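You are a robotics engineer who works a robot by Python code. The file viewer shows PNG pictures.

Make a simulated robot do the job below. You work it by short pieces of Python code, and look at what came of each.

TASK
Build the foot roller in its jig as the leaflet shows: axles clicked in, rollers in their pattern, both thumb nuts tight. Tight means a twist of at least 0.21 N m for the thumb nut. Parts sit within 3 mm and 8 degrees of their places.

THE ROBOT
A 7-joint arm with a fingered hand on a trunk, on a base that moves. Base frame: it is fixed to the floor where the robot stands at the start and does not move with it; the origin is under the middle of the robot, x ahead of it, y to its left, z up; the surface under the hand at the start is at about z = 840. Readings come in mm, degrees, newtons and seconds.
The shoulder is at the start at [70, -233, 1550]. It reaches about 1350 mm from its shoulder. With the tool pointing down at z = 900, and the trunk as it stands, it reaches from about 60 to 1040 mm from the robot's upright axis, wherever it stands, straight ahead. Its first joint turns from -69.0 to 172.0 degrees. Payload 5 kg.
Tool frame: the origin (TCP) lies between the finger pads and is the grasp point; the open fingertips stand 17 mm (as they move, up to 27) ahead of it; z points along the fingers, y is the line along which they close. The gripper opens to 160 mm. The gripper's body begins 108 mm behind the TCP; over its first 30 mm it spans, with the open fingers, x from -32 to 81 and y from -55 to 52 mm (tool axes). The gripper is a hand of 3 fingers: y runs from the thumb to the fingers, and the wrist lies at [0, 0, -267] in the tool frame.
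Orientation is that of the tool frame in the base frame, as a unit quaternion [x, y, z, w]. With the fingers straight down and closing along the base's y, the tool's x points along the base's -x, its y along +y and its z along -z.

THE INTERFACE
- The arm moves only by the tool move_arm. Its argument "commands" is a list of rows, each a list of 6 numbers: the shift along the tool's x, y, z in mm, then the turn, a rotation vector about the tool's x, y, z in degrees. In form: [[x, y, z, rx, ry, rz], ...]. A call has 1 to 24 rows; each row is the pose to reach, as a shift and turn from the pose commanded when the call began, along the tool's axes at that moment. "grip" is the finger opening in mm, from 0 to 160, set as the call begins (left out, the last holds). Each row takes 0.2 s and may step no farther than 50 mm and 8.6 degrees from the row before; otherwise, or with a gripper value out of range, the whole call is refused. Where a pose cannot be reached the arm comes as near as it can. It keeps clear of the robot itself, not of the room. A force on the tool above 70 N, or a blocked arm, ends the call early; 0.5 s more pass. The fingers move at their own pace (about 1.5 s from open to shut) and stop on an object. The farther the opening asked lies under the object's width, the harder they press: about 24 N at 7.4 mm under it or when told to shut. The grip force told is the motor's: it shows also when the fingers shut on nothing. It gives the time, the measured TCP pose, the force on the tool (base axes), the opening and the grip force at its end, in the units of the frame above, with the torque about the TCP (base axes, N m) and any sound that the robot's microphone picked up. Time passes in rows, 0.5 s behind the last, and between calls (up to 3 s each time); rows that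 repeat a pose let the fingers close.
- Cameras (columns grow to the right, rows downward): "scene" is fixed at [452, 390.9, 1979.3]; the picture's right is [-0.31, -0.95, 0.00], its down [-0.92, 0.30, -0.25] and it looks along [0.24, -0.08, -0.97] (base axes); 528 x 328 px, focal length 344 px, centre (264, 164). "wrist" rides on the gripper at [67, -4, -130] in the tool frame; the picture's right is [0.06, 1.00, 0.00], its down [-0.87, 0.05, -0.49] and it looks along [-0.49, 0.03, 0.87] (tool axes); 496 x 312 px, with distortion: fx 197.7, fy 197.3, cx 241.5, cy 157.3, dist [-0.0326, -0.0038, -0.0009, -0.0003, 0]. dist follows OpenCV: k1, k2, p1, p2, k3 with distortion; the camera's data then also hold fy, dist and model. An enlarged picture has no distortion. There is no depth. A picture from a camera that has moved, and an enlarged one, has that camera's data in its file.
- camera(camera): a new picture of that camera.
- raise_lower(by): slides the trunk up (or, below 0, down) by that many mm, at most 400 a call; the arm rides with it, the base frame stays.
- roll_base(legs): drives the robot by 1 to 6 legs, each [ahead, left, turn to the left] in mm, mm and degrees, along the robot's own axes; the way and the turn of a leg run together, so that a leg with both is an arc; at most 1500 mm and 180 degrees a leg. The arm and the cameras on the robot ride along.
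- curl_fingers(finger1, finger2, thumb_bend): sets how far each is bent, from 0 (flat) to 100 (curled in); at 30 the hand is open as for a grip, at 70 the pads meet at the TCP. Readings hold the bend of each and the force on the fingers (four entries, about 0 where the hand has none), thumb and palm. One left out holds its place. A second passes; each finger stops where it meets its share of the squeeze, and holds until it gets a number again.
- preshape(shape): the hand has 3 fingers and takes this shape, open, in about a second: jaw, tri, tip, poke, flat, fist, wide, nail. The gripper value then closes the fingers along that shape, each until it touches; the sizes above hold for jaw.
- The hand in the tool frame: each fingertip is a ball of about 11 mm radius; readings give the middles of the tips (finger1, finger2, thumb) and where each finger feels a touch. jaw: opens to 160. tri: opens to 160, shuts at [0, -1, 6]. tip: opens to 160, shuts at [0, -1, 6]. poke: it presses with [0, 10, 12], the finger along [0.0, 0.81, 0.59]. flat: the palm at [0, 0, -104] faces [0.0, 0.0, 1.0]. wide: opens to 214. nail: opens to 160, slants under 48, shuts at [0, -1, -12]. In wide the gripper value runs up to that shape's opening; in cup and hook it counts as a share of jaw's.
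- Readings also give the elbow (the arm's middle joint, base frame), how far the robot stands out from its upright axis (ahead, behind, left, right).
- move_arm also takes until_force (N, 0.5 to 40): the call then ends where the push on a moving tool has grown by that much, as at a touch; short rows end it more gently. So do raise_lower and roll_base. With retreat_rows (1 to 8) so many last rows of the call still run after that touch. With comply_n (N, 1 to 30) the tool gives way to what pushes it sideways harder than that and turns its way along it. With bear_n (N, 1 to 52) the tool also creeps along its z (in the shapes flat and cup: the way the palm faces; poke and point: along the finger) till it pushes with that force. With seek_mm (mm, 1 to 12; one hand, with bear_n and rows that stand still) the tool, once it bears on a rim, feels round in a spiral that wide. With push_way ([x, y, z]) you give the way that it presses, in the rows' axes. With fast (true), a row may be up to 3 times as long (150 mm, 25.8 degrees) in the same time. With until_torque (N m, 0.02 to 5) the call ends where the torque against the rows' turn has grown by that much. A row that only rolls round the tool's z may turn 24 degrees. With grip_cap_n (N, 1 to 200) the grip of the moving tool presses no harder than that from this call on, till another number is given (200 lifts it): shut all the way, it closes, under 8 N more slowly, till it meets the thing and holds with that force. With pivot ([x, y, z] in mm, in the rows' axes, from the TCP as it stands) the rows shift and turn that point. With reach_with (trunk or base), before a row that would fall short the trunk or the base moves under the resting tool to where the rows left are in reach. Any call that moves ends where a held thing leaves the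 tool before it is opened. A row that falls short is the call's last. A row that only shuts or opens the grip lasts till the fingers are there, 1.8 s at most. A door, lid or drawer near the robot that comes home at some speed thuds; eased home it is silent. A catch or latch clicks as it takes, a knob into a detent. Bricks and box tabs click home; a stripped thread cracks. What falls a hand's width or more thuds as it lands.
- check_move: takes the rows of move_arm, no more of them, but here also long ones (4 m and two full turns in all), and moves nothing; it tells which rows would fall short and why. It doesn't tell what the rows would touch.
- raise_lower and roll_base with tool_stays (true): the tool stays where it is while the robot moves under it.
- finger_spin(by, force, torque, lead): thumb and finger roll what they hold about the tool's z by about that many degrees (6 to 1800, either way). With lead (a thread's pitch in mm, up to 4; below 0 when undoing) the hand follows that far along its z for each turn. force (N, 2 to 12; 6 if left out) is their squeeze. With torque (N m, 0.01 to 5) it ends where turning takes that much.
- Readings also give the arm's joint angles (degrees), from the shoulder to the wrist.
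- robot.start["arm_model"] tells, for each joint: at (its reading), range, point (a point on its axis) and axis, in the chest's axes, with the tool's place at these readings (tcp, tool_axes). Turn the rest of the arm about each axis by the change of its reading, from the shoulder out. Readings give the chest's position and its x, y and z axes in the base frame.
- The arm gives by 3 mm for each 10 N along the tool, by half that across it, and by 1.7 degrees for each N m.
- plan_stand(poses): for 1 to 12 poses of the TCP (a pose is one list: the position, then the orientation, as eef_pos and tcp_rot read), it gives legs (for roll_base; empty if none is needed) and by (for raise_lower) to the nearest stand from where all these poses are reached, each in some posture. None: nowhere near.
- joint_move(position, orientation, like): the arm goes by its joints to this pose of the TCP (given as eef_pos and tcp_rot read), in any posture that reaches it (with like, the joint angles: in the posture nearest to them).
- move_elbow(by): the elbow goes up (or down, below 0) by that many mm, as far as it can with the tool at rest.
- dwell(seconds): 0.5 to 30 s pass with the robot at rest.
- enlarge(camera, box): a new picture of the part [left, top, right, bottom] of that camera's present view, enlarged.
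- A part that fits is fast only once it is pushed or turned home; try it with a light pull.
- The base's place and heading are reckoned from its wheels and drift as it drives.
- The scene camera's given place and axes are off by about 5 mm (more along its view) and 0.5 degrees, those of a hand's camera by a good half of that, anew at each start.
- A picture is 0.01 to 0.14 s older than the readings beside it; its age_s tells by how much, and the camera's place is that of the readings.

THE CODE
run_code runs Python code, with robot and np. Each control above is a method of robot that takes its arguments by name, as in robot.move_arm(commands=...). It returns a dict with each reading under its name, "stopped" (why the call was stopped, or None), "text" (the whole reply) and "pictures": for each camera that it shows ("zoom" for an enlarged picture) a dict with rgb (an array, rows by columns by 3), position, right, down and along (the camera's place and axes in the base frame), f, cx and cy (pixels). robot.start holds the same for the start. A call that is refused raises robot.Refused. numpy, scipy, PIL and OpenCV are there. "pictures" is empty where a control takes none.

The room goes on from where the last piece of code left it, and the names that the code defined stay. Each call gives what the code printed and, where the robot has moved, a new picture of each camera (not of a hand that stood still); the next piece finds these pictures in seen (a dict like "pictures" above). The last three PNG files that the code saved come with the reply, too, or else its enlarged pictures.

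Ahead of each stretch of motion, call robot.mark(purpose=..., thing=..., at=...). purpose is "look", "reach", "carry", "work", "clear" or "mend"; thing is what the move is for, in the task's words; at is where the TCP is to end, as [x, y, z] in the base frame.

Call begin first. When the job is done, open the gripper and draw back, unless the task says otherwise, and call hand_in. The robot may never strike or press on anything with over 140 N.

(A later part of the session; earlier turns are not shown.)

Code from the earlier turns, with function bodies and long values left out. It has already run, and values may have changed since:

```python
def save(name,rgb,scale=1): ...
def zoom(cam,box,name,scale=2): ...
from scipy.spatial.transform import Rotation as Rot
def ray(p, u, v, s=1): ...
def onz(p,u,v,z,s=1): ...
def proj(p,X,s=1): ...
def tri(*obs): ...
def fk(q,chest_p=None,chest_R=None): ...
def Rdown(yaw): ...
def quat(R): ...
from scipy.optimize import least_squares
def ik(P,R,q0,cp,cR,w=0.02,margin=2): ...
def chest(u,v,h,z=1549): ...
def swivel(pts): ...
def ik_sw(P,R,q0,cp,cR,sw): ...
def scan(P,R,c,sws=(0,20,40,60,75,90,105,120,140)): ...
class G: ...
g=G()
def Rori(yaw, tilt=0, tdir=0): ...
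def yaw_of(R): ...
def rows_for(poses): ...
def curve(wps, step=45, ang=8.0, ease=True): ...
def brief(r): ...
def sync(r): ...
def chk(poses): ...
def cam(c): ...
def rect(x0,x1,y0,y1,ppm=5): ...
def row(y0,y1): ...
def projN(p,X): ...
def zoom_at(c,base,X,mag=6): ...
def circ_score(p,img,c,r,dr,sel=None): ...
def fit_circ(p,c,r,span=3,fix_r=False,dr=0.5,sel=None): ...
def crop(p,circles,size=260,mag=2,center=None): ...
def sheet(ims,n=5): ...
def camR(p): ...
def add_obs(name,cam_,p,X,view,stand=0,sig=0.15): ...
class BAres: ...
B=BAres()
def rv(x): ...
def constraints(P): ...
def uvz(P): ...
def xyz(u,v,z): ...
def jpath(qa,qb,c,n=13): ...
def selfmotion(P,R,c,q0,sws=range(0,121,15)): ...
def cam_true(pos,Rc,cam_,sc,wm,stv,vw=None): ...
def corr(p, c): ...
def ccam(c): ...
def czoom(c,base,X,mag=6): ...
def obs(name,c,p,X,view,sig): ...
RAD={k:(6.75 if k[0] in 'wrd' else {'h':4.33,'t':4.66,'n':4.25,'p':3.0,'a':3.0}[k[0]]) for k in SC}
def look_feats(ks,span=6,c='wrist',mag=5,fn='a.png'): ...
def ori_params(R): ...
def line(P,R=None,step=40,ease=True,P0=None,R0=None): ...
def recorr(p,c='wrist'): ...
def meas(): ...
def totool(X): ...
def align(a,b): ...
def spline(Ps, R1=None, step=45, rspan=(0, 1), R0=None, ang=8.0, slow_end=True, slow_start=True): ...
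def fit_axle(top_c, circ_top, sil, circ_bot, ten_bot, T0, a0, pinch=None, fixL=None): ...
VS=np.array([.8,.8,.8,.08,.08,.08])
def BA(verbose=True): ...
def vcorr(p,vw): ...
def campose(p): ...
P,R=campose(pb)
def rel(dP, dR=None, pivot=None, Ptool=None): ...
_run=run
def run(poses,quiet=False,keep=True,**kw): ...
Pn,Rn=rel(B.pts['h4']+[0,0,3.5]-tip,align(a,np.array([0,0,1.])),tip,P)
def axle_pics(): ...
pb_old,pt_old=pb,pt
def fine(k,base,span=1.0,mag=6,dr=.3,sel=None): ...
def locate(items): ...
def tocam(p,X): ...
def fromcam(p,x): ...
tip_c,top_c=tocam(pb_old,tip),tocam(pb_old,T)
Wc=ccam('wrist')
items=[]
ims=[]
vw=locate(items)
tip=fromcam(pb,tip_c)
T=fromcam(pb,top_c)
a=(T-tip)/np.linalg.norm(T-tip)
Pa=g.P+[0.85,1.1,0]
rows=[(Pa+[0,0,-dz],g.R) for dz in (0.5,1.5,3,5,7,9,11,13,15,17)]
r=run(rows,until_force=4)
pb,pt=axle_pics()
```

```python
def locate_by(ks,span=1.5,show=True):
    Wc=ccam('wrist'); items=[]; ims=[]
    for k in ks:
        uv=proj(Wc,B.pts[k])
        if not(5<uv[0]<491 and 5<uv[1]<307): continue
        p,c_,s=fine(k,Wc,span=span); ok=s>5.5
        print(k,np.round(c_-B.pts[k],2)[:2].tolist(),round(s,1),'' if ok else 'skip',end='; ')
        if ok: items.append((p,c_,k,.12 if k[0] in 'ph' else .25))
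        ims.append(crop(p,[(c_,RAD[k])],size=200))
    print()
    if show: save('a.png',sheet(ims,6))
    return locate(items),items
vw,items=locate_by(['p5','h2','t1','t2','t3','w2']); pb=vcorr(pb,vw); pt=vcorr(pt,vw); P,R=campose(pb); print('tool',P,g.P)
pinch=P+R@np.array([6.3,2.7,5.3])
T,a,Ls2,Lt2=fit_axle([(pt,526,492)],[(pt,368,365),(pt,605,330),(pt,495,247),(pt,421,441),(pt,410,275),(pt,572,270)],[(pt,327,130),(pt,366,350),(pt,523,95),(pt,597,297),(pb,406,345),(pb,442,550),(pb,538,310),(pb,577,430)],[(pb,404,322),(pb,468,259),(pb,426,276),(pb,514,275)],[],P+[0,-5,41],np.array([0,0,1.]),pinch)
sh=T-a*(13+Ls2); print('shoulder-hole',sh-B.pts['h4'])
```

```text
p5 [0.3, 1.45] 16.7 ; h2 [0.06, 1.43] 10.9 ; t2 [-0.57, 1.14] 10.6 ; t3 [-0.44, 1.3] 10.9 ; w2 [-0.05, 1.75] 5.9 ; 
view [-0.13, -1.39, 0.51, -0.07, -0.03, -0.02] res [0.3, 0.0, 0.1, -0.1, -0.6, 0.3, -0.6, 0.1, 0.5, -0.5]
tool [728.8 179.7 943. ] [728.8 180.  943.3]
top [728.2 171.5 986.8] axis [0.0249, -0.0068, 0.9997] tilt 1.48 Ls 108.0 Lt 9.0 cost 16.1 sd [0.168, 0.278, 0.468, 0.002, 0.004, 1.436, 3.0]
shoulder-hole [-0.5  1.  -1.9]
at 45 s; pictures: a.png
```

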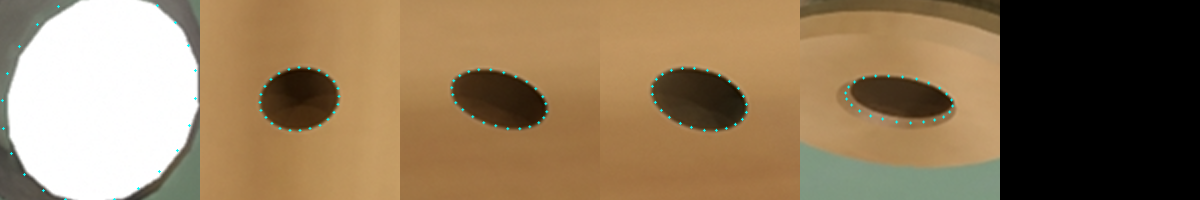

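```python
Pa=g.P+[-1.6,-0.1,0]; Pz0=g.P[2]
rows=[(Pa+[0,0,-dz],g.R) for dz in (0,1,2,3,4,5,6,7,8,9,10,11,12)]
r=run(rows,until_force=20); print(r['text'])
pb,pt=axle_pics(); print(campose(pb)[0])
```

```text
t 48.2 pos [726.7, 180.1, 935.8] yaw 101.4 zaxis [-0.106, -0.042, -0.993] F [-3.7, 1.0, 14.0] T [-0.11, 0.06, -0.03] gap 0.8 gf 24.5 stopped None
   q [89.3, 54.1, -124.5, 114.1, -62.2, -9.3, -32.2] elbow v -279 z 1525 ff [21.2, 0.0, 0.0, 0.0, 23.9, 0.1] tips [[14.7, 14.4, 5.7], [-14.9, 0.7, 3.4], [-0.5, -9.5, 4.5]]
    {'touch': [[11.9, 8.1, 5.9], None, [2.0, -2.8, 4.0]], "joints allow a turn about the tool's z of": [210.0, -140.0], 'heard': 'snap'}
   err [-0.5  0.2  4.5] [-0.24, -0.15, -0.49]
t: 48.2
eef_pos: [726.7, 180.1, 935.8]
tcp_rot: [0.773, -0.632, -0.028, 0.05]
ft_force: [-3.7, 1.0, 14.0]
wrist_torque: [-0.11, 0.06, -0.03]
finger_gap: 0.8
grasp_force: 24.5
shape: tip
bend: [69.0, 74.0, 71.0]
finger forces: [21.2, 0.0, 0.0, 0.0, 23.9, 0.1]
fingertips: [[14.7, 14.4, 5.7], [-14.9, 0.7, 3.4], [-0.5, -9.5, 4.5]]
touch: [[11.9, 8.1, 5.9], -, [2.0, -2.8, 4.0]]
joint angles: [89.3, 54.1, -124.5, 114.1, -62.2, -9.3, -32.2]
elbow: [660.9, -145.7, 1525.3]
joints allow a turn about the tool's z of: [210.0, -140.0]
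trunk travel left (down, up): [-941.0, -1.0]
robot x, y, heading: [101.8, 419.5, 12.3]
stands out: [688.0, 280.0, 280.0, 774.0]
chest position: [108.6, 412.9, 1551.4]
chest axes: [[0.9767, 0.2144, -0.0027], [-0.2144, 0.9767, 0.0042], [0.0036, -0.0036, 1.0]]
heard: snap
[728.4 179.7 936.8]
at 48 s; pictures: scene, wrist, b.png, c.png
```

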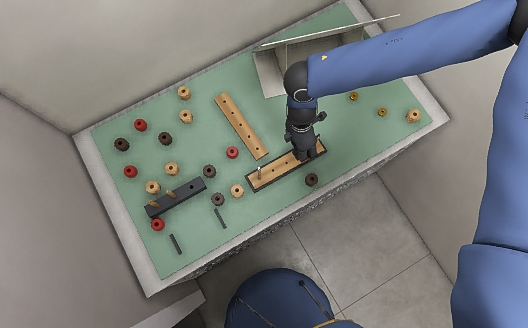

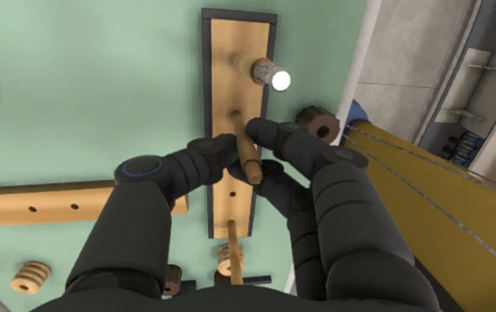

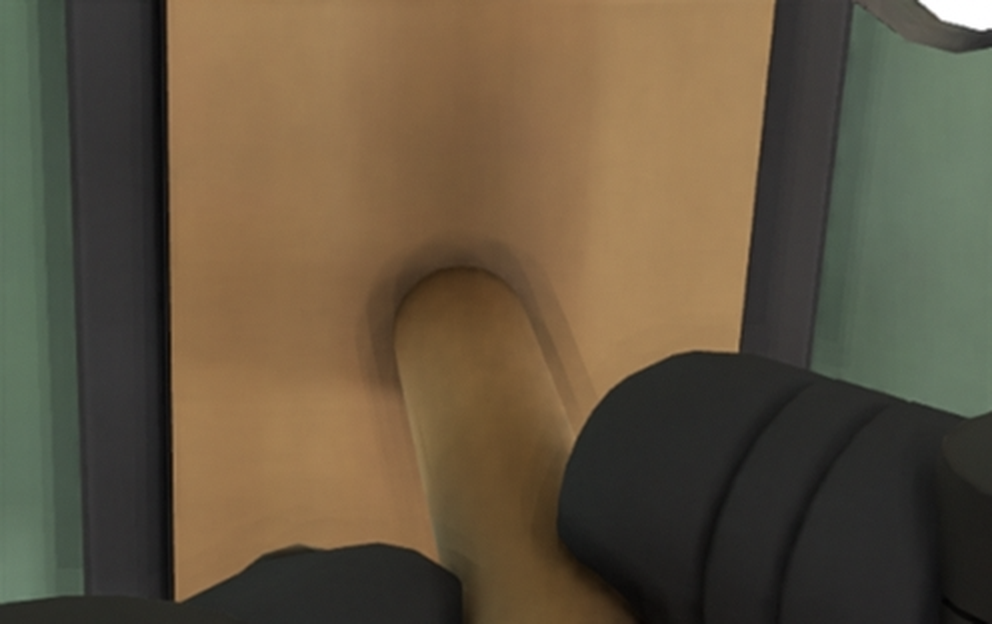

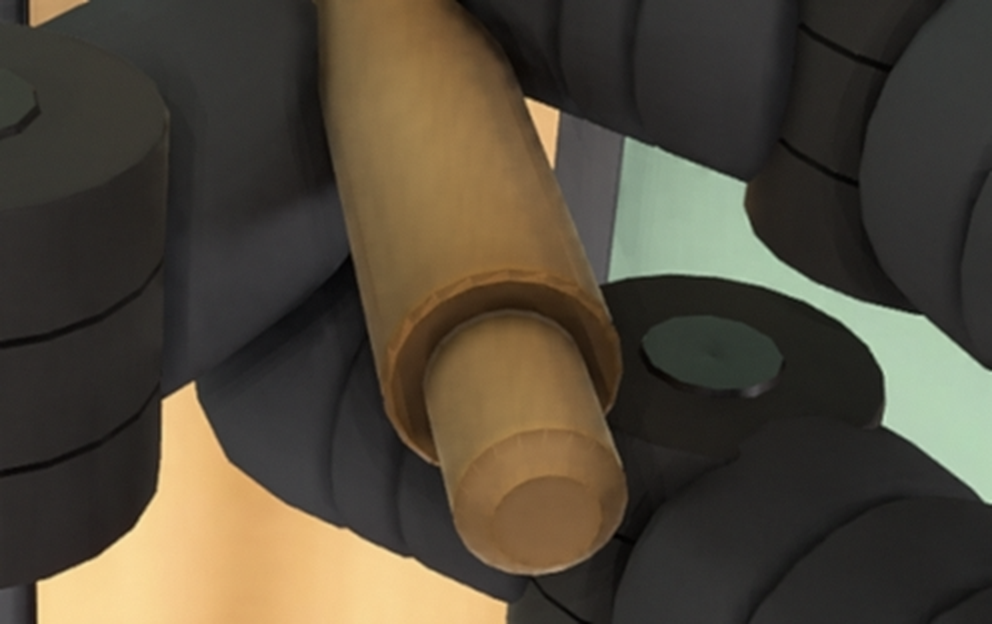

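```python
Pb=g.P.copy()
r=run([(Pb+[.3,0,dz],g.R) for dz in (4,7,9,9,9)]); print(r['text'])
pb2,pt2=axle_pics(); print(campose(pb2)[0])
```

```text
t 49.2 pos [725.9, 181.3, 939.4] yaw 101.6 zaxis [-0.107, -0.039, -0.994] F [0.3, -0.1, -1.9] T [0.02, 0.03, -0.01] gap 0.1 gf 23.9 stopped None
   q [89.5, 54.4, -124.3, 114.6, -62.4, -9.4, -32.1] elbow v -279 z 1530 ff [17.1, 0.0, 0.0, 0.1, 21.3, 0.0] tips [[14.8, 13.2, 5.7], [-14.9, 0.7, 3.4], [-0.5, -10.5, 4.0]]
    {'mean force': [-0.67, 0.13, -2.22], 'touch': [[10.8, 7.0, 4.4], None, [2.2, -3.4, 5.4]], "joints allow a turn about the tool's z of": [200.0, -140.0]}
   err [-1.6  1.4 -0.9] [-0.07, -0.13, -0.34]
t: 49.2
eef_pos: [725.9, 181.3, 939.4]
tcp_rot: [0.774, -0.631, -0.029, 0.049]
ft_force: [0.3, -0.1, -1.9]
mean force: [-0.67, 0.13, -2.22]
wrist_torque: [0.02, 0.03, -0.01]
finger_gap: 0.1
grasp_force: 23.9
shape: tip
bend: [69.0, 74.0, 70.0]
finger forces: [17.1, 0.0, 0.0, 0.1, 21.3, 0.0]
fingertips: [[14.8, 13.2, 5.7], [-14.9, 0.7, 3.4], [-0.5, -10.5, 4.0]]
touch: [[10.8, 7.0, 4.4], -, [2.2, -3.4, 5.4]]
joint angles: [89.5, 54.4, -124.3, 114.6, -62.4, -9.4, -32.1]
elbow: [658.6, -146.5, 1529.5]
joints allow a turn about the tool's z of: [200.0, -140.0]
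trunk travel left (down, up): [-941.0, -1.0]
robot x, y, heading: [101.8, 419.5, 12.3]
stands out: [688.0, 280.0, 280.0, 777.0]
chest position: [109.0, 412.2, 1552.3]
chest axes: [[0.9767, 0.2145, -0.004], [-0.2144, 0.9767, 0.005], [0.0049, -0.004, 1.0]]
[727.2 180.4 938.7]
at 49 s; pictures: scene, wrist, b.png, c.png
```

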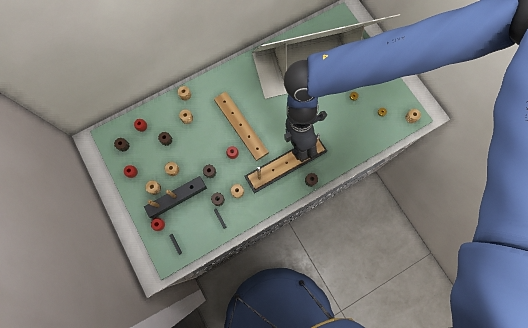

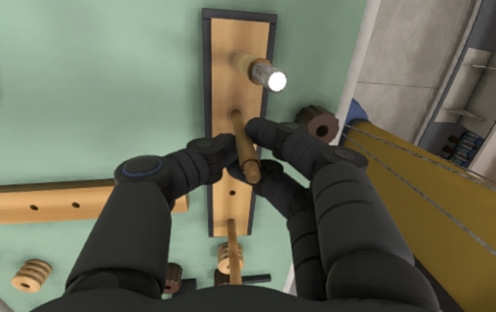

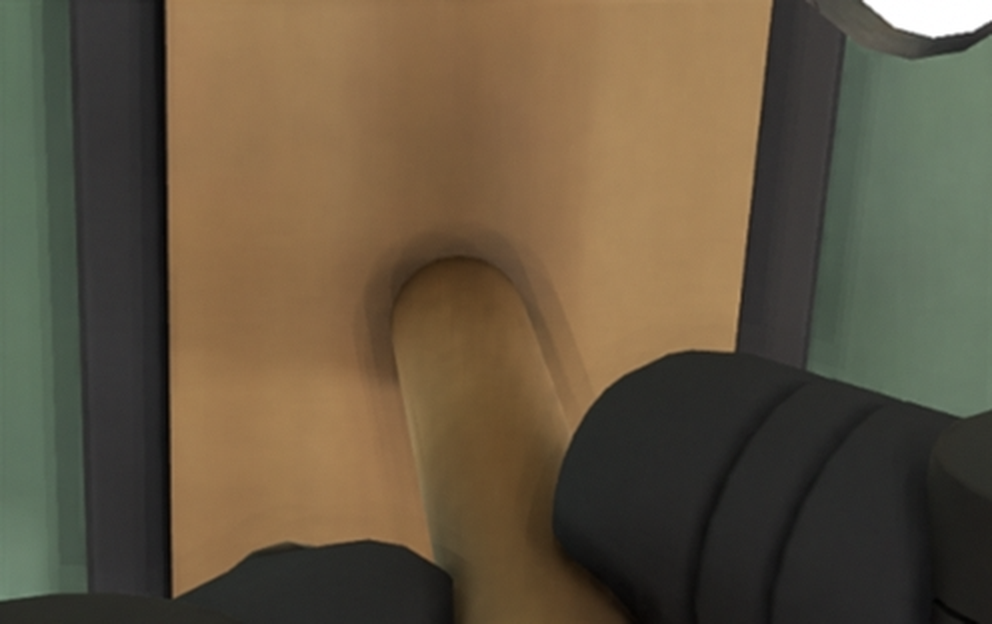

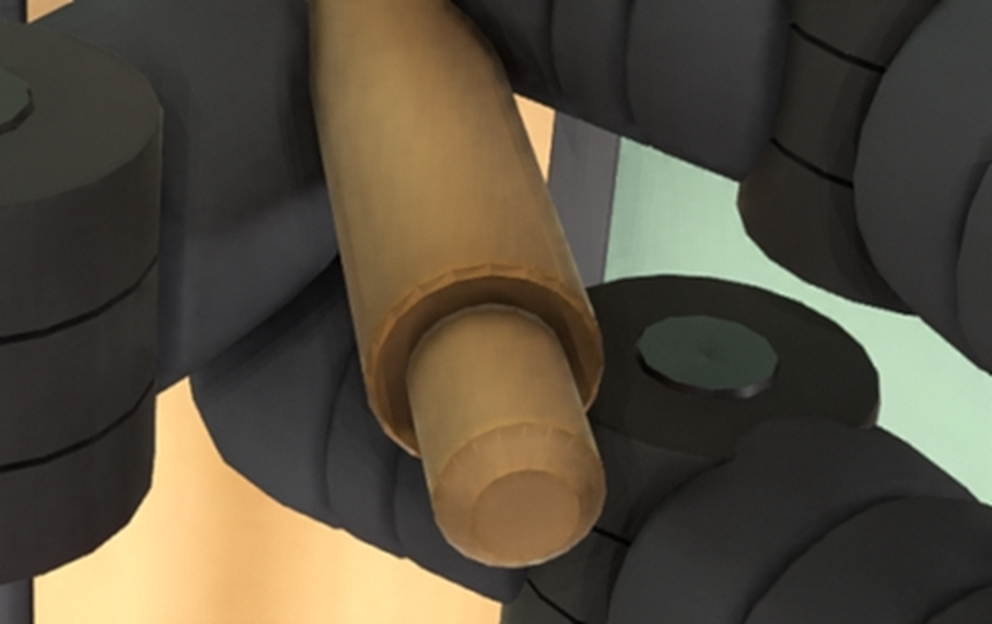

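```python
RA=g.R.copy(); Pseat=g.P+[0,0,-1.5]
robot.mark(purpose='clear',thing='first axle',at=(g.P+[0,0,95]).round().tolist())
r=run([(Pseat,g.R)]*2,grip=40,quiet=True)
def axle_grasp(k):
    P=np.r_[B.pts[k][:2],B.pts[k][2]-46]-RA@np.array([7.6,2.0,5]); return P
gp=axle_grasp('a2'); print(gp)
robot.mark(purpose='reach',thing='second axle',at=gp.round().tolist())
pth=spline([g.P,g.P+[0,0,70],xyz(765,90,1045),xyz(810,340,1045),gp+[0,0,70],gp+[0,0,20]],RA)
print(len(pth)); r=chk(pth); assert 'every row' in r['text']
r=run(pth,grip=40)
vw,items=locate_by(['w3','w4','r3','d2','d3','d4','r1','d1'])
pt=vcorr(czoom('wrist',ccam('wrist'),B.pts['a2']-[0,0,8]),vw); P,R=campose(pt); print(P,g.P)
save('b.png',crop(pt,[(B.pts['a2'],2.4),(B.pts['a2']-[0,0,13],6)],size=500))
```

```text
[718.4 608.8 934.4]
15
every row is in reach
fingertips at the last pose, as now bent (base frame): [[691.0, 587.0, 952.0], [690.0, 618.0, 951.0], [747.0, 614.0, 946.0]]
t 53.8 pos [718.0, 610.1, 955.0] yaw 101.6 zaxis [-0.111, -0.041, -0.993] F [-0.5, 0.3, 1.0] T [0.0, -0.01, 0.02] gap 40.0 gf 0.0 stopped None
   q [85.8, 12.3, -114.2, 97.1, -67.2, -0.9, -5.0] elbow v 76 z 1497 ff [0.0, 0.0, 0.0, 0.1, 0.0, 0.1] tips [[14.9, 29.9, 6.1], [-15.3, 29.8, 6.1], [-0.2, -31.7, 4.7]]
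    {"joints allow a turn about the tool's z of": [180.0, -180.0]}
   err [-0.4  1.3  0.6] [-0.17, 0.11, -0.33]
w3 [-1.76, 0.18] 8.8 ; w4 [2.07, 1.44] 2.2 skip; r3 [-1.76, -0.04] 6.4 ; d1 [-2.1, -0.0] 6.0 ; 
view [1.49, -0.12, 0.14, 0.0, -0.04, -0.04] res [-0.1, -0.2, -0.3, 0.1, -0.1, -0.0]
[719.2 609.1 954.5] [718.4 608.8 954.4]
at 54 s; pictures: scene, wrist, a.png, b.png
```

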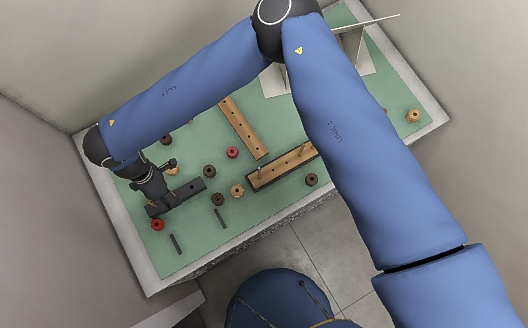

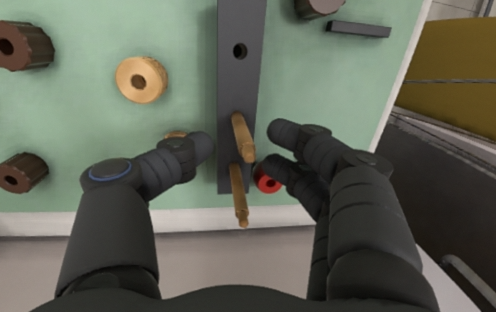

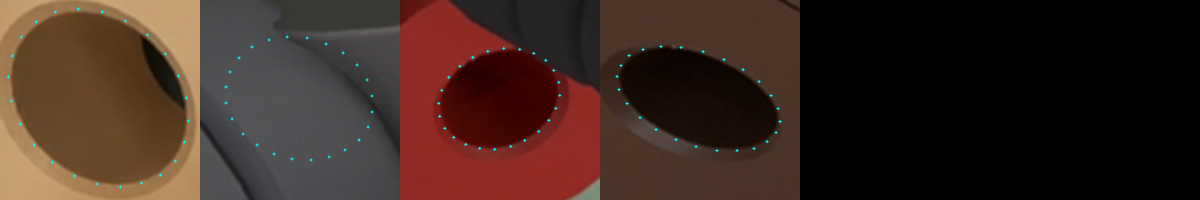

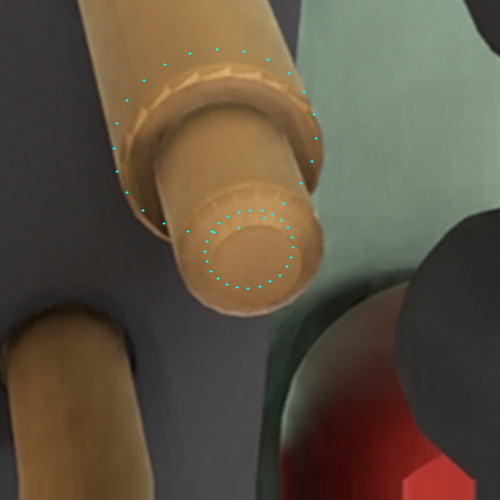

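```python
def adopt(p,gain=1.0):
    # pull my estimate of the commanded pose toward the pose found from a located picture
    P,R=campose(p); g.P=g.P+gain*(P-g.P)
def hold_ok(r,lo_=6): 
    f=r['finger forces']; return f[4]>lo_ and (f[0]+f[1])>lo_
adopt(pt)
gp=axle_grasp('a2')+[-.1,.5,0]
r=run([(gp+[0,0,8],RA),(gp+[0,0,2],RA),(gp,RA)],grip=26,quiet=True)
r=run([(gp,RA)],grip=0); print(r.get('touch'))
assert hold_ok(r)
tip_t=np.array([6.5,2.8,5])-(RA.T@np.array([0,0,1.]))*84
hov=B.pts['h3']+[0,0,14]-RA@tip_t; print(hov)
pth=spline([g.P,g.P+[0,0,62],xyz(824,370,1025),xyz(800,200,1030),hov+xyz(10,10,38),hov],RA)
r=chk(pth); assert 'every row' in r['text']
robot.mark(purpose='carry',thing='second axle to the base rail',at=(hov-[0,0,28]).round().tolist())
r=run(pth); print(r.get('touch'))
pb,pt=axle_pics()
vw,items=locate_by(['p5','h3','t2','t3','t1','w2','d5'],span=2); pb=vcorr(pb,vw); pt=vcorr(pt,vw); print(campose(pb)[0],g.P)
```

```text
t 56.2 pos [718.0, 608.5, 934.2] yaw 101.6 zaxis [-0.108, -0.041, -0.993] F [-0.4, -0.3, 0.4] T [-0.02, 0.0, 0.0] gap 1.1 gf 23.7 stopped None
   q [84.8, 11.8, -115.5, 95.9, -65.7, -1.6, -5.6] elbow v 82 z 1486 ff [14.3, 0.0, 0.0, 0.1, 15.4, 0.0] tips [[15.3, 13.4, 7.2], [-14.8, 2.8, 2.8], [-0.4, -10.2, 4.4]]
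    {'mean force': [0.01, -0.14, 0.25], 'touch': [[11.4, 6.9, 6.1], None, [3.8, -2.9, 4.9]], "joints allow a turn about the tool's z of": [180.0, -180.0]}
   err [-0.3 -0.8 -0.2] [-0.16, -0.05, -0.33]
[[11.4, 6.9, 6.1], None, [3.8, -2.9, 4.9]]
[716.9 229.3 970.4]
every row is in reach
fingertips at the last pose, as now bent (base frame): [[705.0, 211.0, 965.0], [709.0, 243.0, 967.0], [725.0, 231.0, 965.0]]
t 59.3 pos [713.9, 228.7, 969.9] yaw 101.6 zaxis [-0.108, -0.041, -0.993] F [0.5, -0.2, -0.1] T [0.02, -0.02, -0.01] gap 0.1 gf 23.7 stopped None
   q [91.5, 50.6, -123.1, 118.0, -64.6, -8.4, -24.9] elbow v -252 z 1541 ff [17.7, 0.1, 0.0, 0.0, 21.4, 0.1] tips [[14.6, 13.1, 7.2], [-15.0, 1.4, 2.5], [0.3, -8.8, 3.7]]
    {'touch': [[11.0, 7.0, 5.5], None, [2.4, -2.2, 5.8]], "joints allow a turn about the tool's z of": [200.0, -150.0]}
   err [-3.  -0.6 -0.5] [-0.16, -0.05, -0.33]
[[11.0, 7.0, 5.5], None, [2.4, -2.2, 5.8]]
h3 [0.45, -1.03] 9.3 ; t2 [0.38, -0.68] 11.0 ; t3 [0.19, -0.65] 11.2 ; w2 [0.56, -0.59] 6.9 ; d5 [-0.35, -0.69] 4.8 skip; 
view [-0.27, 0.95, 0.08, -0.0, 0.04, -0.03] res [0.1, 0.5, -0.1, -0.2, -0.7, -0.6, 0.6, -0.1]
[715.  229.7 970.6] [716.9 229.3 970.4]
at 59 s; pictures: scene, wrist, b.png, c.png, a.png
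```

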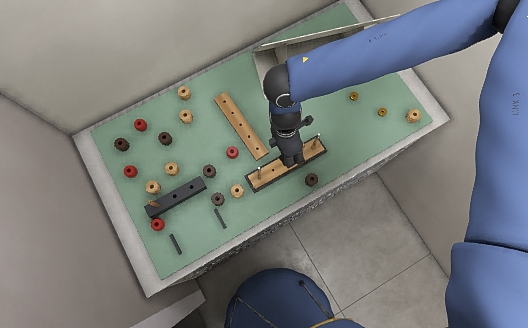

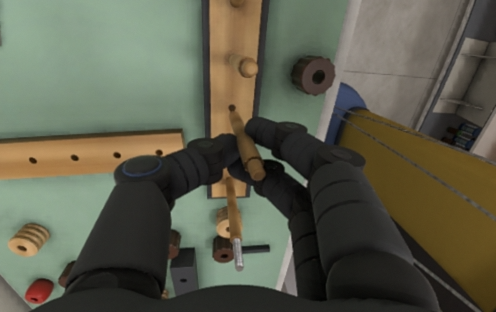

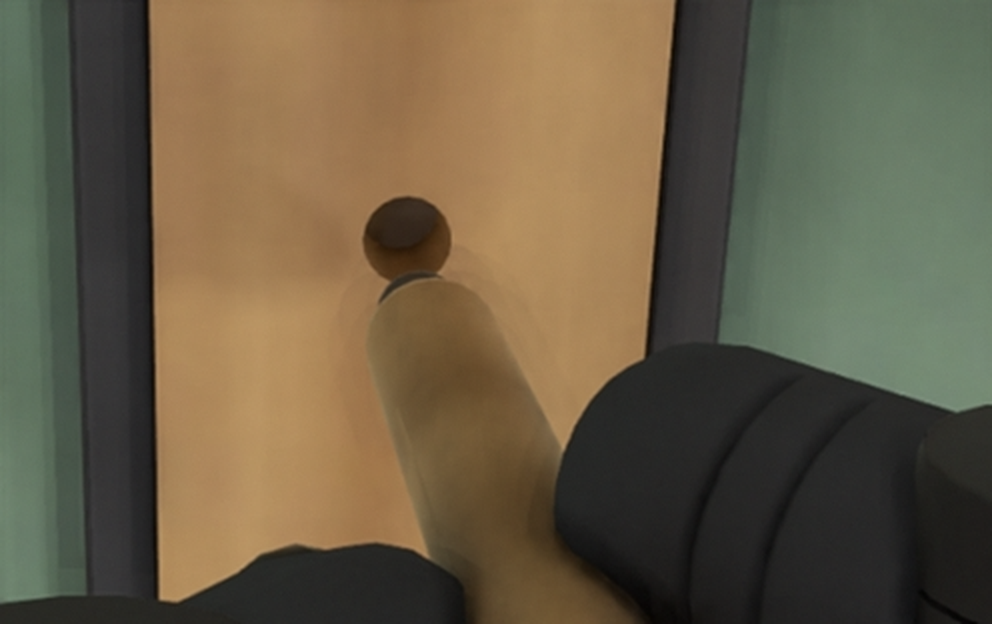

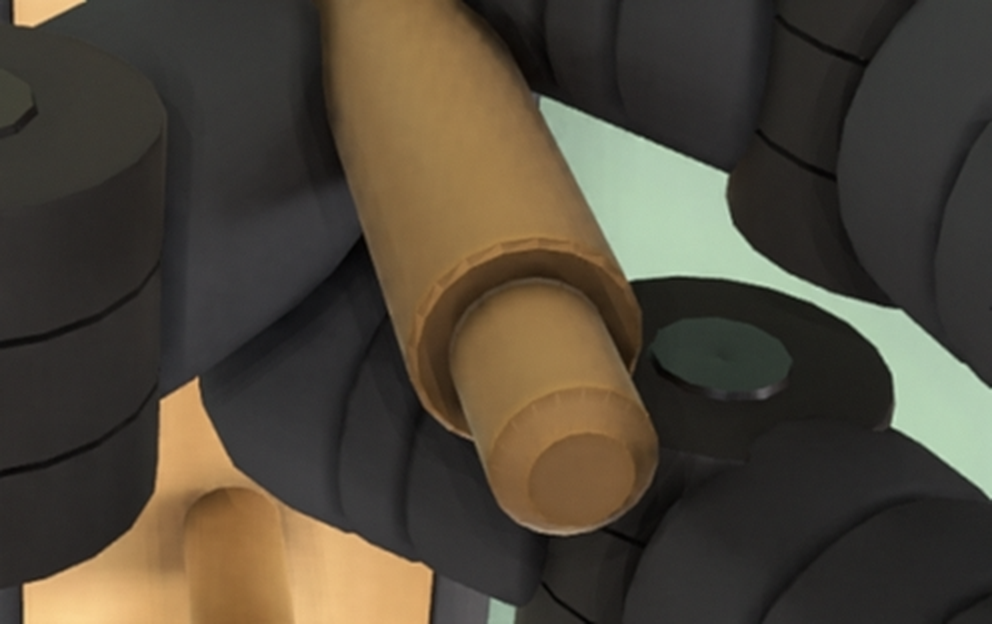

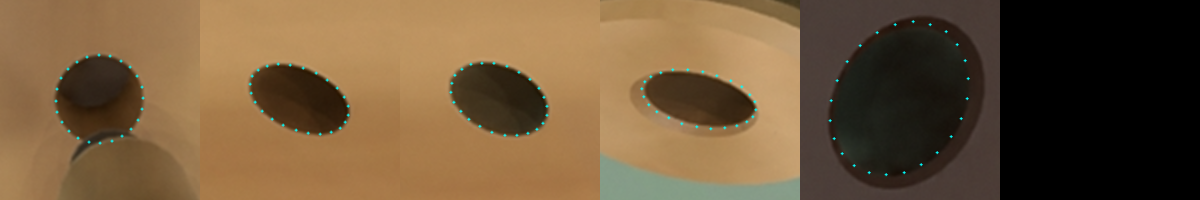

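```python
Wc=ccam('wrist'); p=vcorr(czoom('wrist',Wc,B.pts['h4']+[0,0,118]),vw); save('a.png',p['rgb'],2); pA=p
P,R=campose(pb); pinch=P+R@np.array([6.8,2.4,5.4])
T,a,Ls,Lt=fit_axle([(pt,582,477)],[(pt,409,355),(pt,642,322),(pt,530,237),(pt,471,440),(pt,450,268),(pt,607,258)],[(pt,336,130),(pt,403,345),(pt,540,112),(pt,628,285),(pb,371,358),(pb,427,552),(pb,495,318),(pb,558,447)],[(pb,367,338),(pb,432,278),(pb,388,296),(pb,476,293)],[(pb,379,303),(pb,396,280),(pb,420,271),(pb,444,277)],P+[0,-5,41],np.array([0,0,1.]),pinch)
tip=T-a*(13+Ls+Lt); print(tip-B.pts['h3'],np.cross(pinch-T,a))
for z in (112,116,120): print(z,proj(p,B.pts['h4']+[0,0,z],2))
```

```text
top [ 711.9  220.8 1013.7] axis [-0.0156, -0.0364, 0.9992] tilt 2.27 Ls 109.5 Lt 10.8 cost 16.9 sd [0.18, 0.271, 0.468, 0.002, 0.003, 1.44, 0.519]
[-1.1  3.5 12.7] [-0.2 -0.8 -0. ]
112 [479.  290.6]
116 [492.2 297.9]
120 [506.4 305.8]
at 59 s; pictures: a.png
```

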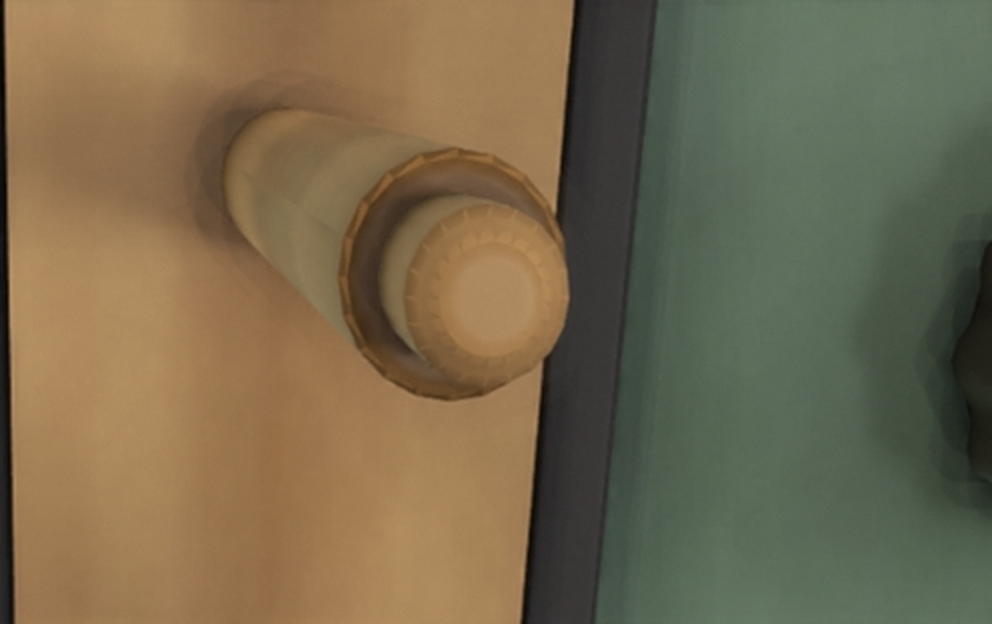

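```python
for z in (101,102,103,104,105,106):
    c_,r_,s=fit_circ(pA,B.pts['h4']+[0,0,z],6,span=.6,dr=.12); print(z,np.round(c_-B.pts['h4'],2).tolist(),round(r_,2),round(s,1))
def fit_axle(top_c,circ_top,sil,circ_bot,ten_bot,T0,a0,pinch=None,L0=103,sL=.5):
    rays=lambda L:[ray(p,u,v,2) for p,u,v in L]
    Rt,Rc,Rs,Rb,Rn=map(rays,(top_c,circ_top,sil,circ_bot,ten_bot))
    def un(x):
        a=np.array([x[3],x[4],1.]); a/=np.linalg.norm(a); return x[:3],a,x[5],x[6]
    def cd(o,d,C,a,r):
        X=o+d*((C-o)@a)/(d@a); return np.linalg.norm(X-C)-r
    def f(x):
        T,a,Ls,Lt=un(x); out=[]; rs=x[7]; tl=x[8]
        for o,d in Rt: out.extend(np.cross(T-o,d)/.08)
        for o,d in Rc: out.append(cd(o,d,T-a*tl,a,rs)/.1)
        for o,d in Rs: n=np.cross(d,a); out.append((abs((T-o)@n)/np.linalg.norm(n)-rs)/.1)
        for o,d in Rb: out.append(cd(o,d,T-a*(13+Ls),a,rs)/.12)
        for o,d in Rn: out.append(cd(o,d,T-a*(13+Ls+Lt),a,4)/.15)
        out+=[(Ls-L0)/sL,(Lt-11)/3,(rs-6)/.1,(tl-12)/1.5]
        if pinch is not None: out.extend(np.cross(pinch-T,a)/.6); out.append(((T-pinch)@a-46.5)/1.2)
        return np.array(out)
    s=least_squares(f,np.r_[T0,a0[0]/a0[2],a0[1]/a0[2],L0,11,6,12]); T,a,Ls,Lt=un(s.x)
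    cov=np.linalg.inv(s.jac.T@s.jac)
    print('top',T,'axis',np.round(a,4).tolist(),'tilt %.2f'%np.degrees(np.arccos(a[2])),'Ls %.1f Lt %.1f r %.2f tl %.1f'%(Ls,Lt,s.x[7],s.x[8]),'cost %.1f'%s.cost,'sd',np.round(np.sqrt(np.diag(cov)),3).tolist())
    return T,a,Ls,Lt
T,a,Ls,Lt=fit_axle([(pt,582,477)],[(pt,409,355),(pt,642,322),(pt,530,237),(pt,471,440),(pt,450,268),(pt,607,258)],[(pt,336,130),(pt,403,345),(pt,540,112),(pt,628,285),(pb,371,358),(pb,427,552),(pb,495,318),(pb,558,447)],[(pb,367,338),(pb,432,278),(pb,388,296),(pb,476,293)],[(pb,379,303),(pb,396,280),(pb,420,271),(pb,444,277)],P+[0,-5,41],np.array([0,0,1.]),pinch)
tip=T-a*(13+Ls+Lt); print(tip-B.pts['h3'],np.cross(pinch-T,a),(T-pinch)@a)
```

```text
101 [-0.4, 0.13, 101.0] 6.13 6.6
102 [-0.24, 0.09, 102.0] 6.09 6.6
103 [-0.07, 0.06, 103.0] 6.04 6.6
104 [0.09, 0.02, 104.0] 5.99 6.6
105 [0.26, -0.02, 105.0] 5.95 6.7
106 [0.41, -0.05, 106.0] 5.91 6.7
top [ 712.   220.6 1013.8] axis [-0.0227, -0.0268, 0.9994] tilt 2.01 Ls 103.3 Lt 10.3 r 5.96 tl 12.5 cost 14.6 sd [0.273, 0.415, 0.683, 0.002, 0.002, 0.488, 0.501, 0.045, 0.184]
[-0.1  1.8 19.5] [ 0.5 -0.3  0. ] 48.17731147358777
at 59 s; pictures: none, as the robot has not moved
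```

```python
adopt(pb)
tip_c,top_c=tocam(pb,tip),tocam(pb,T)
Pn,Rn=rel(B.pts['h3']+[0,0,3]-tip,align(a,np.array([0,0,1.])),tip,P)
rvv=Rot.from_matrix(Rn@g.R.T).as_rotvec()
r=run([(g.P+(Pn-g.P)*np.array([t,t,tz]),Rot.from_rotvec(rvv*t).as_matrix()@g.R) for t,tz in [(.6,.4),(1,.8),(1,1)]])
def axle_check(h,ks):
    global pb,pt
    pb,pt=axle_pics(); vw,items=locate_by(ks,span=2,show=False); pb=vcorr(pb,vw); pt=vcorr(pt,vw)
    tip=fromcam(pb,tip_c); T=fromcam(pb,top_c); a=(T-tip)/np.linalg.norm(T-tip); print('tip-hole',np.round(tip-B.pts[h],2).tolist(),'axis',np.round(a,4).tolist(),'tool',campose(pb)[0],g.P)
    save('a.png',np.hstack([crop(pb,[(B.pts[h],4.4),(tip,4)],size=300),crop(pt,[(T,2.4),(T-a*12.5,6)],size=300)]))
    return tip-B.pts[h]
B.pts['A4']=B.pts['h4']+[0,0,116]; RAD['A4']=2.4
off=axle_check('h3',['t1','t2','t3','t4','w2','d4'])
```

```text
t 60.3 pos [716.2, 229.0, 954.1] yaw 101.5 zaxis [-0.128, -0.063, -0.99] F [-0.2, -1.1, -0.9] T [0.02, 0.0, 0.0] gap 0.1 gf 24.2 stopped None
   q [90.0, 48.9, -123.3, 115.6, -64.9, -7.8, -25.2] elbow v -242 z 1534 ff [17.8, 0.0, 0.1, 0.1, 21.4, 0.0] tips [[14.6, 13.1, 7.2], [-15.0, 1.4, 2.5], [0.3, -8.8, 3.7]]
    {'touch': [[10.8, 7.7, 6.1], None, [2.0, -2.2, 5.0]], "joints allow a turn about the tool's z of": [200.0, -150.0]}
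   err [-0.8 -1.2  0.2] [0.11, -0.18, -0.27]
t2 [-0.36, 0.26] 11.3 ; t3 [-0.32, 0.3] 11.4 ; t4 [-0.24, 0.32] 11.8 ; w2 [-0.04, 0.94] 6.3 ; d4 [-0.69, 0.65] 5.3 skip; 
view [0.29, -0.11, -0.06, -0.03, -0.0, -0.01] res [-0.3, 0.2, -0.2, 0.1, 0.2, 0.0, 0.1, -0.5]
tip-hole [1.79, -0.77, 3.19] axis [-0.0021, -0.0053, 1.0] tool [718.6 229.  954.2] [717.  230.2 953.9]
at 60 s; pictures: scene, wrist, b.png, c.png, a.png
```

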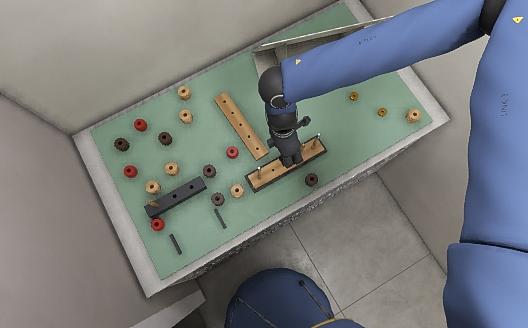

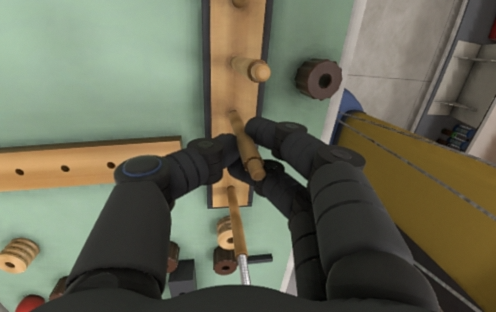

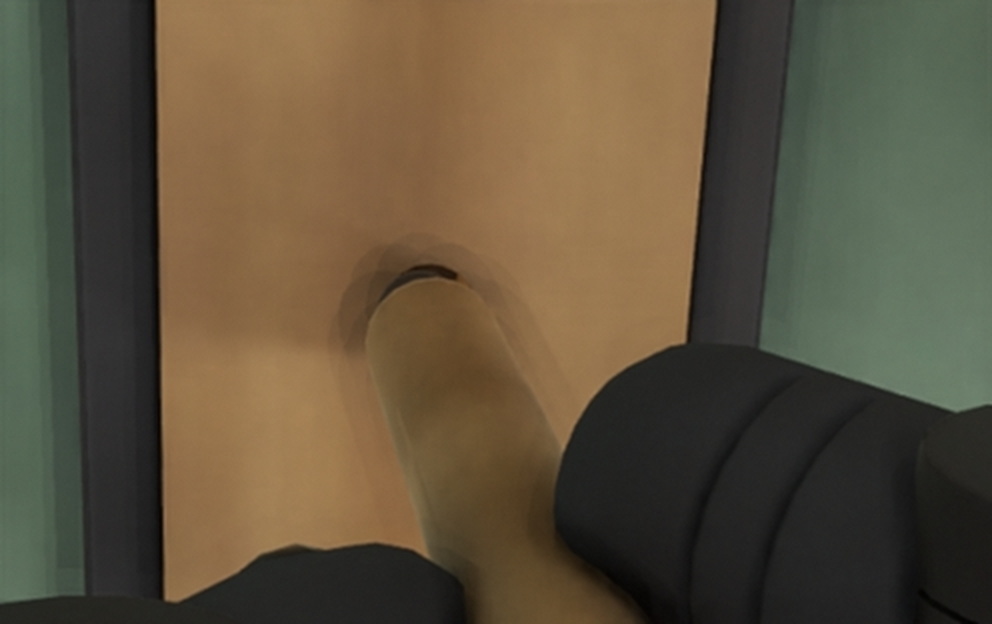

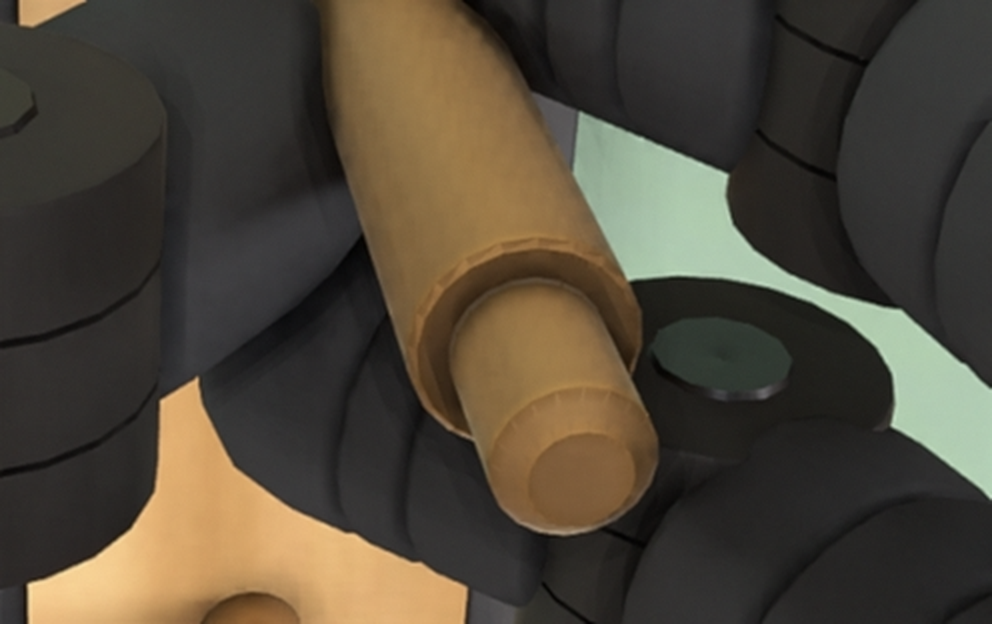

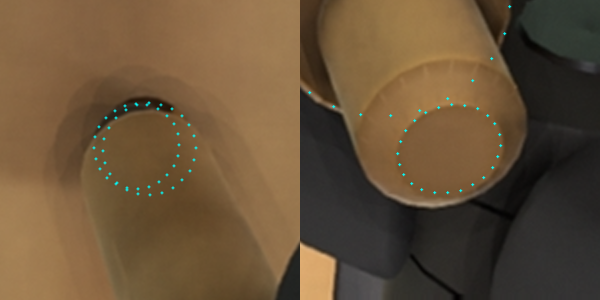

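```python
def insert_axle(dxy,h0,name):
    robot.mark(purpose='work',thing=name+': click into the base rail',at=(g.P+[dxy[0],dxy[1],-h0-12]).round().tolist())
    Pa=g.P+[dxy[0],dxy[1],0]; z0=g.P[2]
    r=run([(Pa+[0,0,-dz],g.R) for dz in np.r_[0.3,1.5,np.arange(3,h0+8.1,2)]],until_force=5)
    if r['stopped']: print('stopped after',z0-r['eef_pos'][2]); return r
    Pb=g.P.copy()
    r=run([(Pb+[0,0,-dz],g.R) for dz in np.arange(1.5,12.1,1.5)],until_force=20); print('heard',r.get('heard'))
    return r
r=insert_axle([-1.8,0.3],3.2,'second axle')
pb,pt=axle_pics(); print(campose(pb)[0],g.P)
```

```text
t 62.1 pos [715.5, 229.8, 942.8] yaw 101.6 zaxis [-0.128, -0.063, -0.99] F [0.9, -0.7, -0.4] T [-0.01, -0.05, -0.01] gap 0.0 gf 23.9 stopped None
   q [89.0, 48.6, -123.4, 115.0, -64.2, -8.4, -25.6] elbow v -242 z 1522 ff [18.7, 0.1, 0.0, 0.1, 22.2, 0.0] tips [[14.5, 13.1, 6.4], [-15.0, 1.4, 2.5], [0.1, -9.7, 3.8]]
    {'touch': [[10.9, 6.7, 6.4], None, [2.7, -3.4, 5.4]], "joints allow a turn about the tool's z of": [200.0, -150.0]}
   err [ 0.3 -0.7 -0.1] [0.12, -0.18, -0.2]
t 64.0 pos [716.9, 229.9, 937.1] yaw 101.5 zaxis [-0.127, -0.067, -0.99] F [0.0, -0.3, 17.0] T [-0.13, 0.0, 0.0] gap 0.8 gf 23.7 stopped None
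   q [88.8, 48.0, -124.0, 114.3, -63.6, -8.5, -25.7] elbow v -239 z 1522 ff [22.3, 0.0, 0.1, 0.1, 26.7, 0.0] tips [[15.0, 13.3, 5.3], [-15.0, 1.4, 2.5], [0.5, -8.6, 3.2]]
    {'touch': [[10.9, 6.7, 4.4], None, [3.3, -2.0, 3.9]], "joints allow a turn about the tool's z of": [200.0, -150.0], 'heard': 'snap'}
   err [ 1.7 -0.6  6.2] [-0.12, -0.29, -0.25]
heard snap
[716.4 229.9 937.4] [715.2 230.5 930.9]
at 64 s; pictures: scene, wrist, b.png, c.png
```

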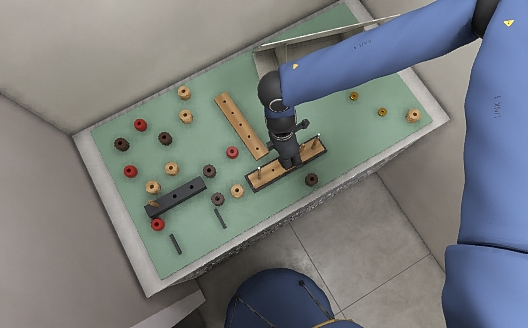

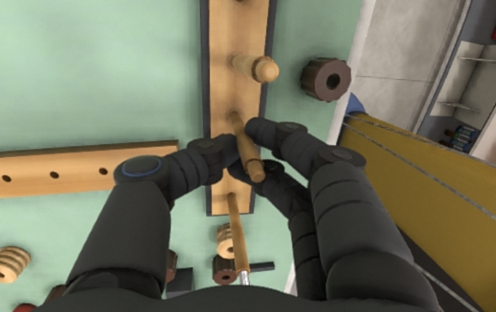

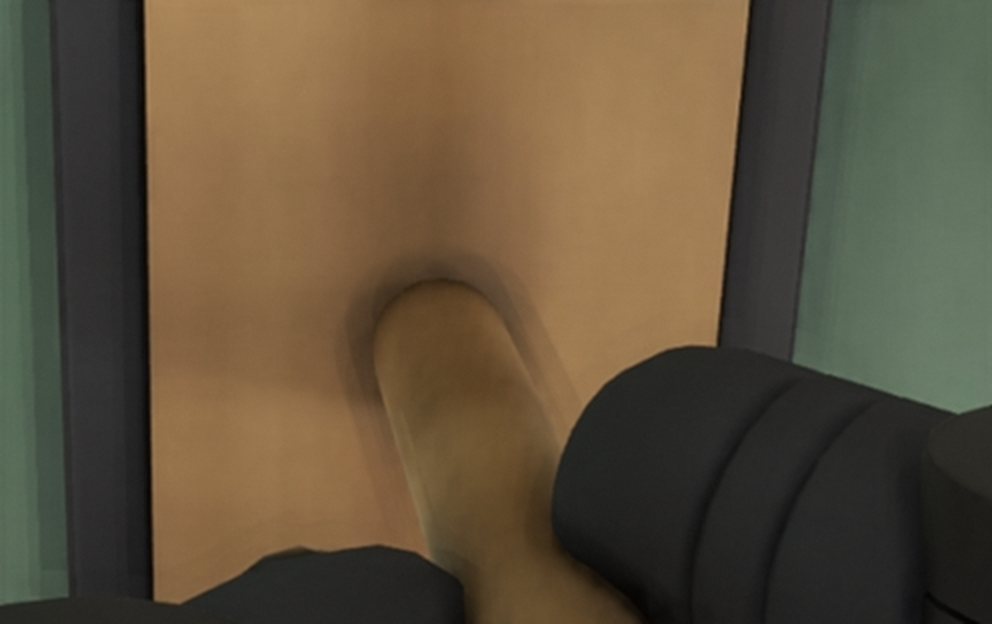

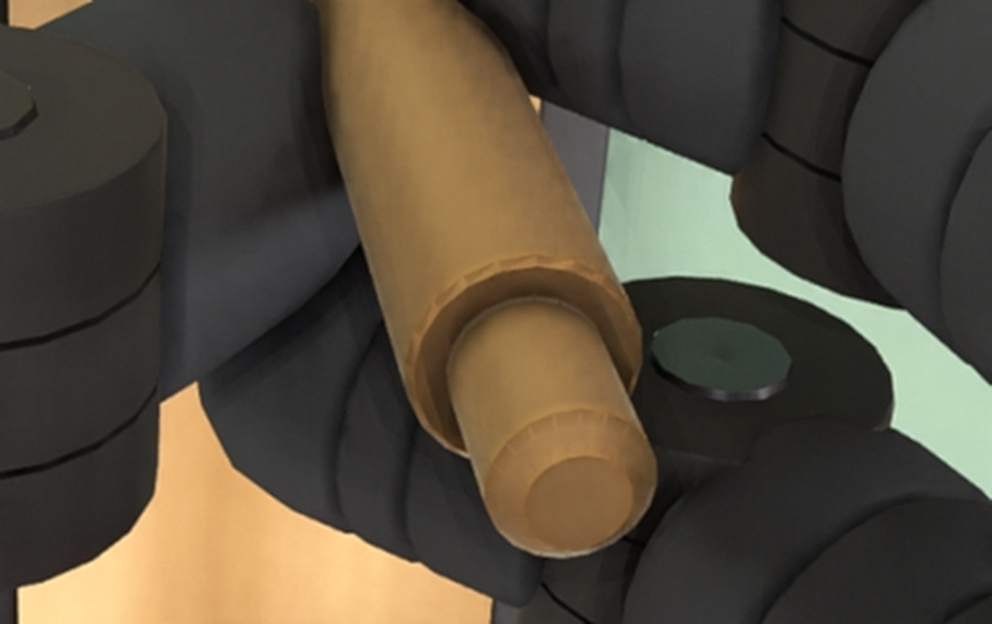

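```python
Pb=g.P.copy()
r=run([(Pb+[.5,0,dz],g.R) for dz in (5,9,10.5,10.5,10.5)]); print(r['mean force'])
assert r['mean force'][2]<-1
RA=g.R.copy(); Pseat=g.P+[0,0,-2]
robot.mark(purpose='clear',thing='second axle',at=(g.P+[0,0,95]).round().tolist())
r=run([(Pseat,g.R)]*2,grip=40,quiet=True)
gp=axle_grasp('a1'); print(gp)
robot.mark(purpose='reach',thing='third axle',at=gp.round().tolist())
pth=spline([g.P,g.P+[0,0,70],xyz(765,130,1045),xyz(815,410,1040),gp+[0,0,70],gp+[0,0,20]],RA)
r=chk(pth); assert 'every row' in r['text']
r=run(pth,grip=40)
vw,items=locate_by(['w3','w4','r3','r2','d1'],span=2.5)
pt=vcorr(czoom('wrist',ccam('wrist'),B.pts['a1']-[0,0,8]),vw); P,R=campose(pt); print(P,g.P)
save('b.png',crop(pt,[(B.pts['a1'],2.4),(B.pts['a1']-[0,0,12.5],6)],size=500))
```

```text
t 65.0 pos [716.1, 229.6, 940.2] yaw 101.3 zaxis [-0.129, -0.06, -0.99] F [0.4, -0.1, -3.0] T [0.04, -0.01, 0.0] gap 0.5 gf 23.9 stopped None
   q [89.0, 48.5, -123.7, 114.9, -63.8, -8.5, -25.6] elbow v -241 z 1523 ff [18.5, 0.0, 0.1, 0.0, 22.1, 0.0] tips [[14.6, 12.8, 6.8], [-15.0, 1.4, 2.5], [-0.2, -10.1, 3.3]]
    {'mean force': [-0.04, 0.29, -2.47], 'touch': [[11.0, 7.2, 6.1], None, [2.8, -2.9, 5.5]], "joints allow a turn about the tool's z of": [200.0, -150.0]}
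   err [ 0.4 -0.9 -1.2] [0.26, -0.17, -0.44]
[-0.04, 0.29, -2.47]
[706.2 667.6 934.3]
every row is in reach
fingertips at the last pose, as now bent (base frame): [[681.0, 646.0, 953.0], [679.0, 676.0, 952.0], [736.0, 672.0, 945.0]]
t 69.6 pos [706.6, 667.8, 952.8] yaw 101.5 zaxis [-0.128, -0.066, -0.99] F [-0.2, 0.7, 0.9] T [-0.01, -0.03, -0.01] gap 41.1 gf 0.2 stopped None
   q [85.9, 5.6, -114.4, 91.4, -68.0, 3.0, -3.6] elbow v 138 z 1494 ff [0.0, 0.1, 0.1, 0.0, 0.0, 0.0] tips [[14.7, 30.9, 6.4], [-14.8, 30.3, 6.8], [-0.3, -32.1, 3.7]]
    {"joints allow a turn about the tool's z of": [180.0, -180.0]}
   err [ 0.4  0.2 -1.5] [-0.05, -0.2, -0.26]
w3 [-1.2, 0.86] 8.8 ; w4 [-1.01, 0.75] 8.1 ; r3 [-0.63, 0.49] 4.0 skip; r2 [-1.21, 0.41] 7.5 ; 
view [0.83, -0.71, 0.42, -0.02, -0.04, 0.0] res [-0.3, -0.2, 0.1, -0.3, -0.1, 0.3]
[707.9 666.7 953.4] [706.2 667.6 954.3]
at 70 s; pictures: scene, wrist, a.png, b.png
```

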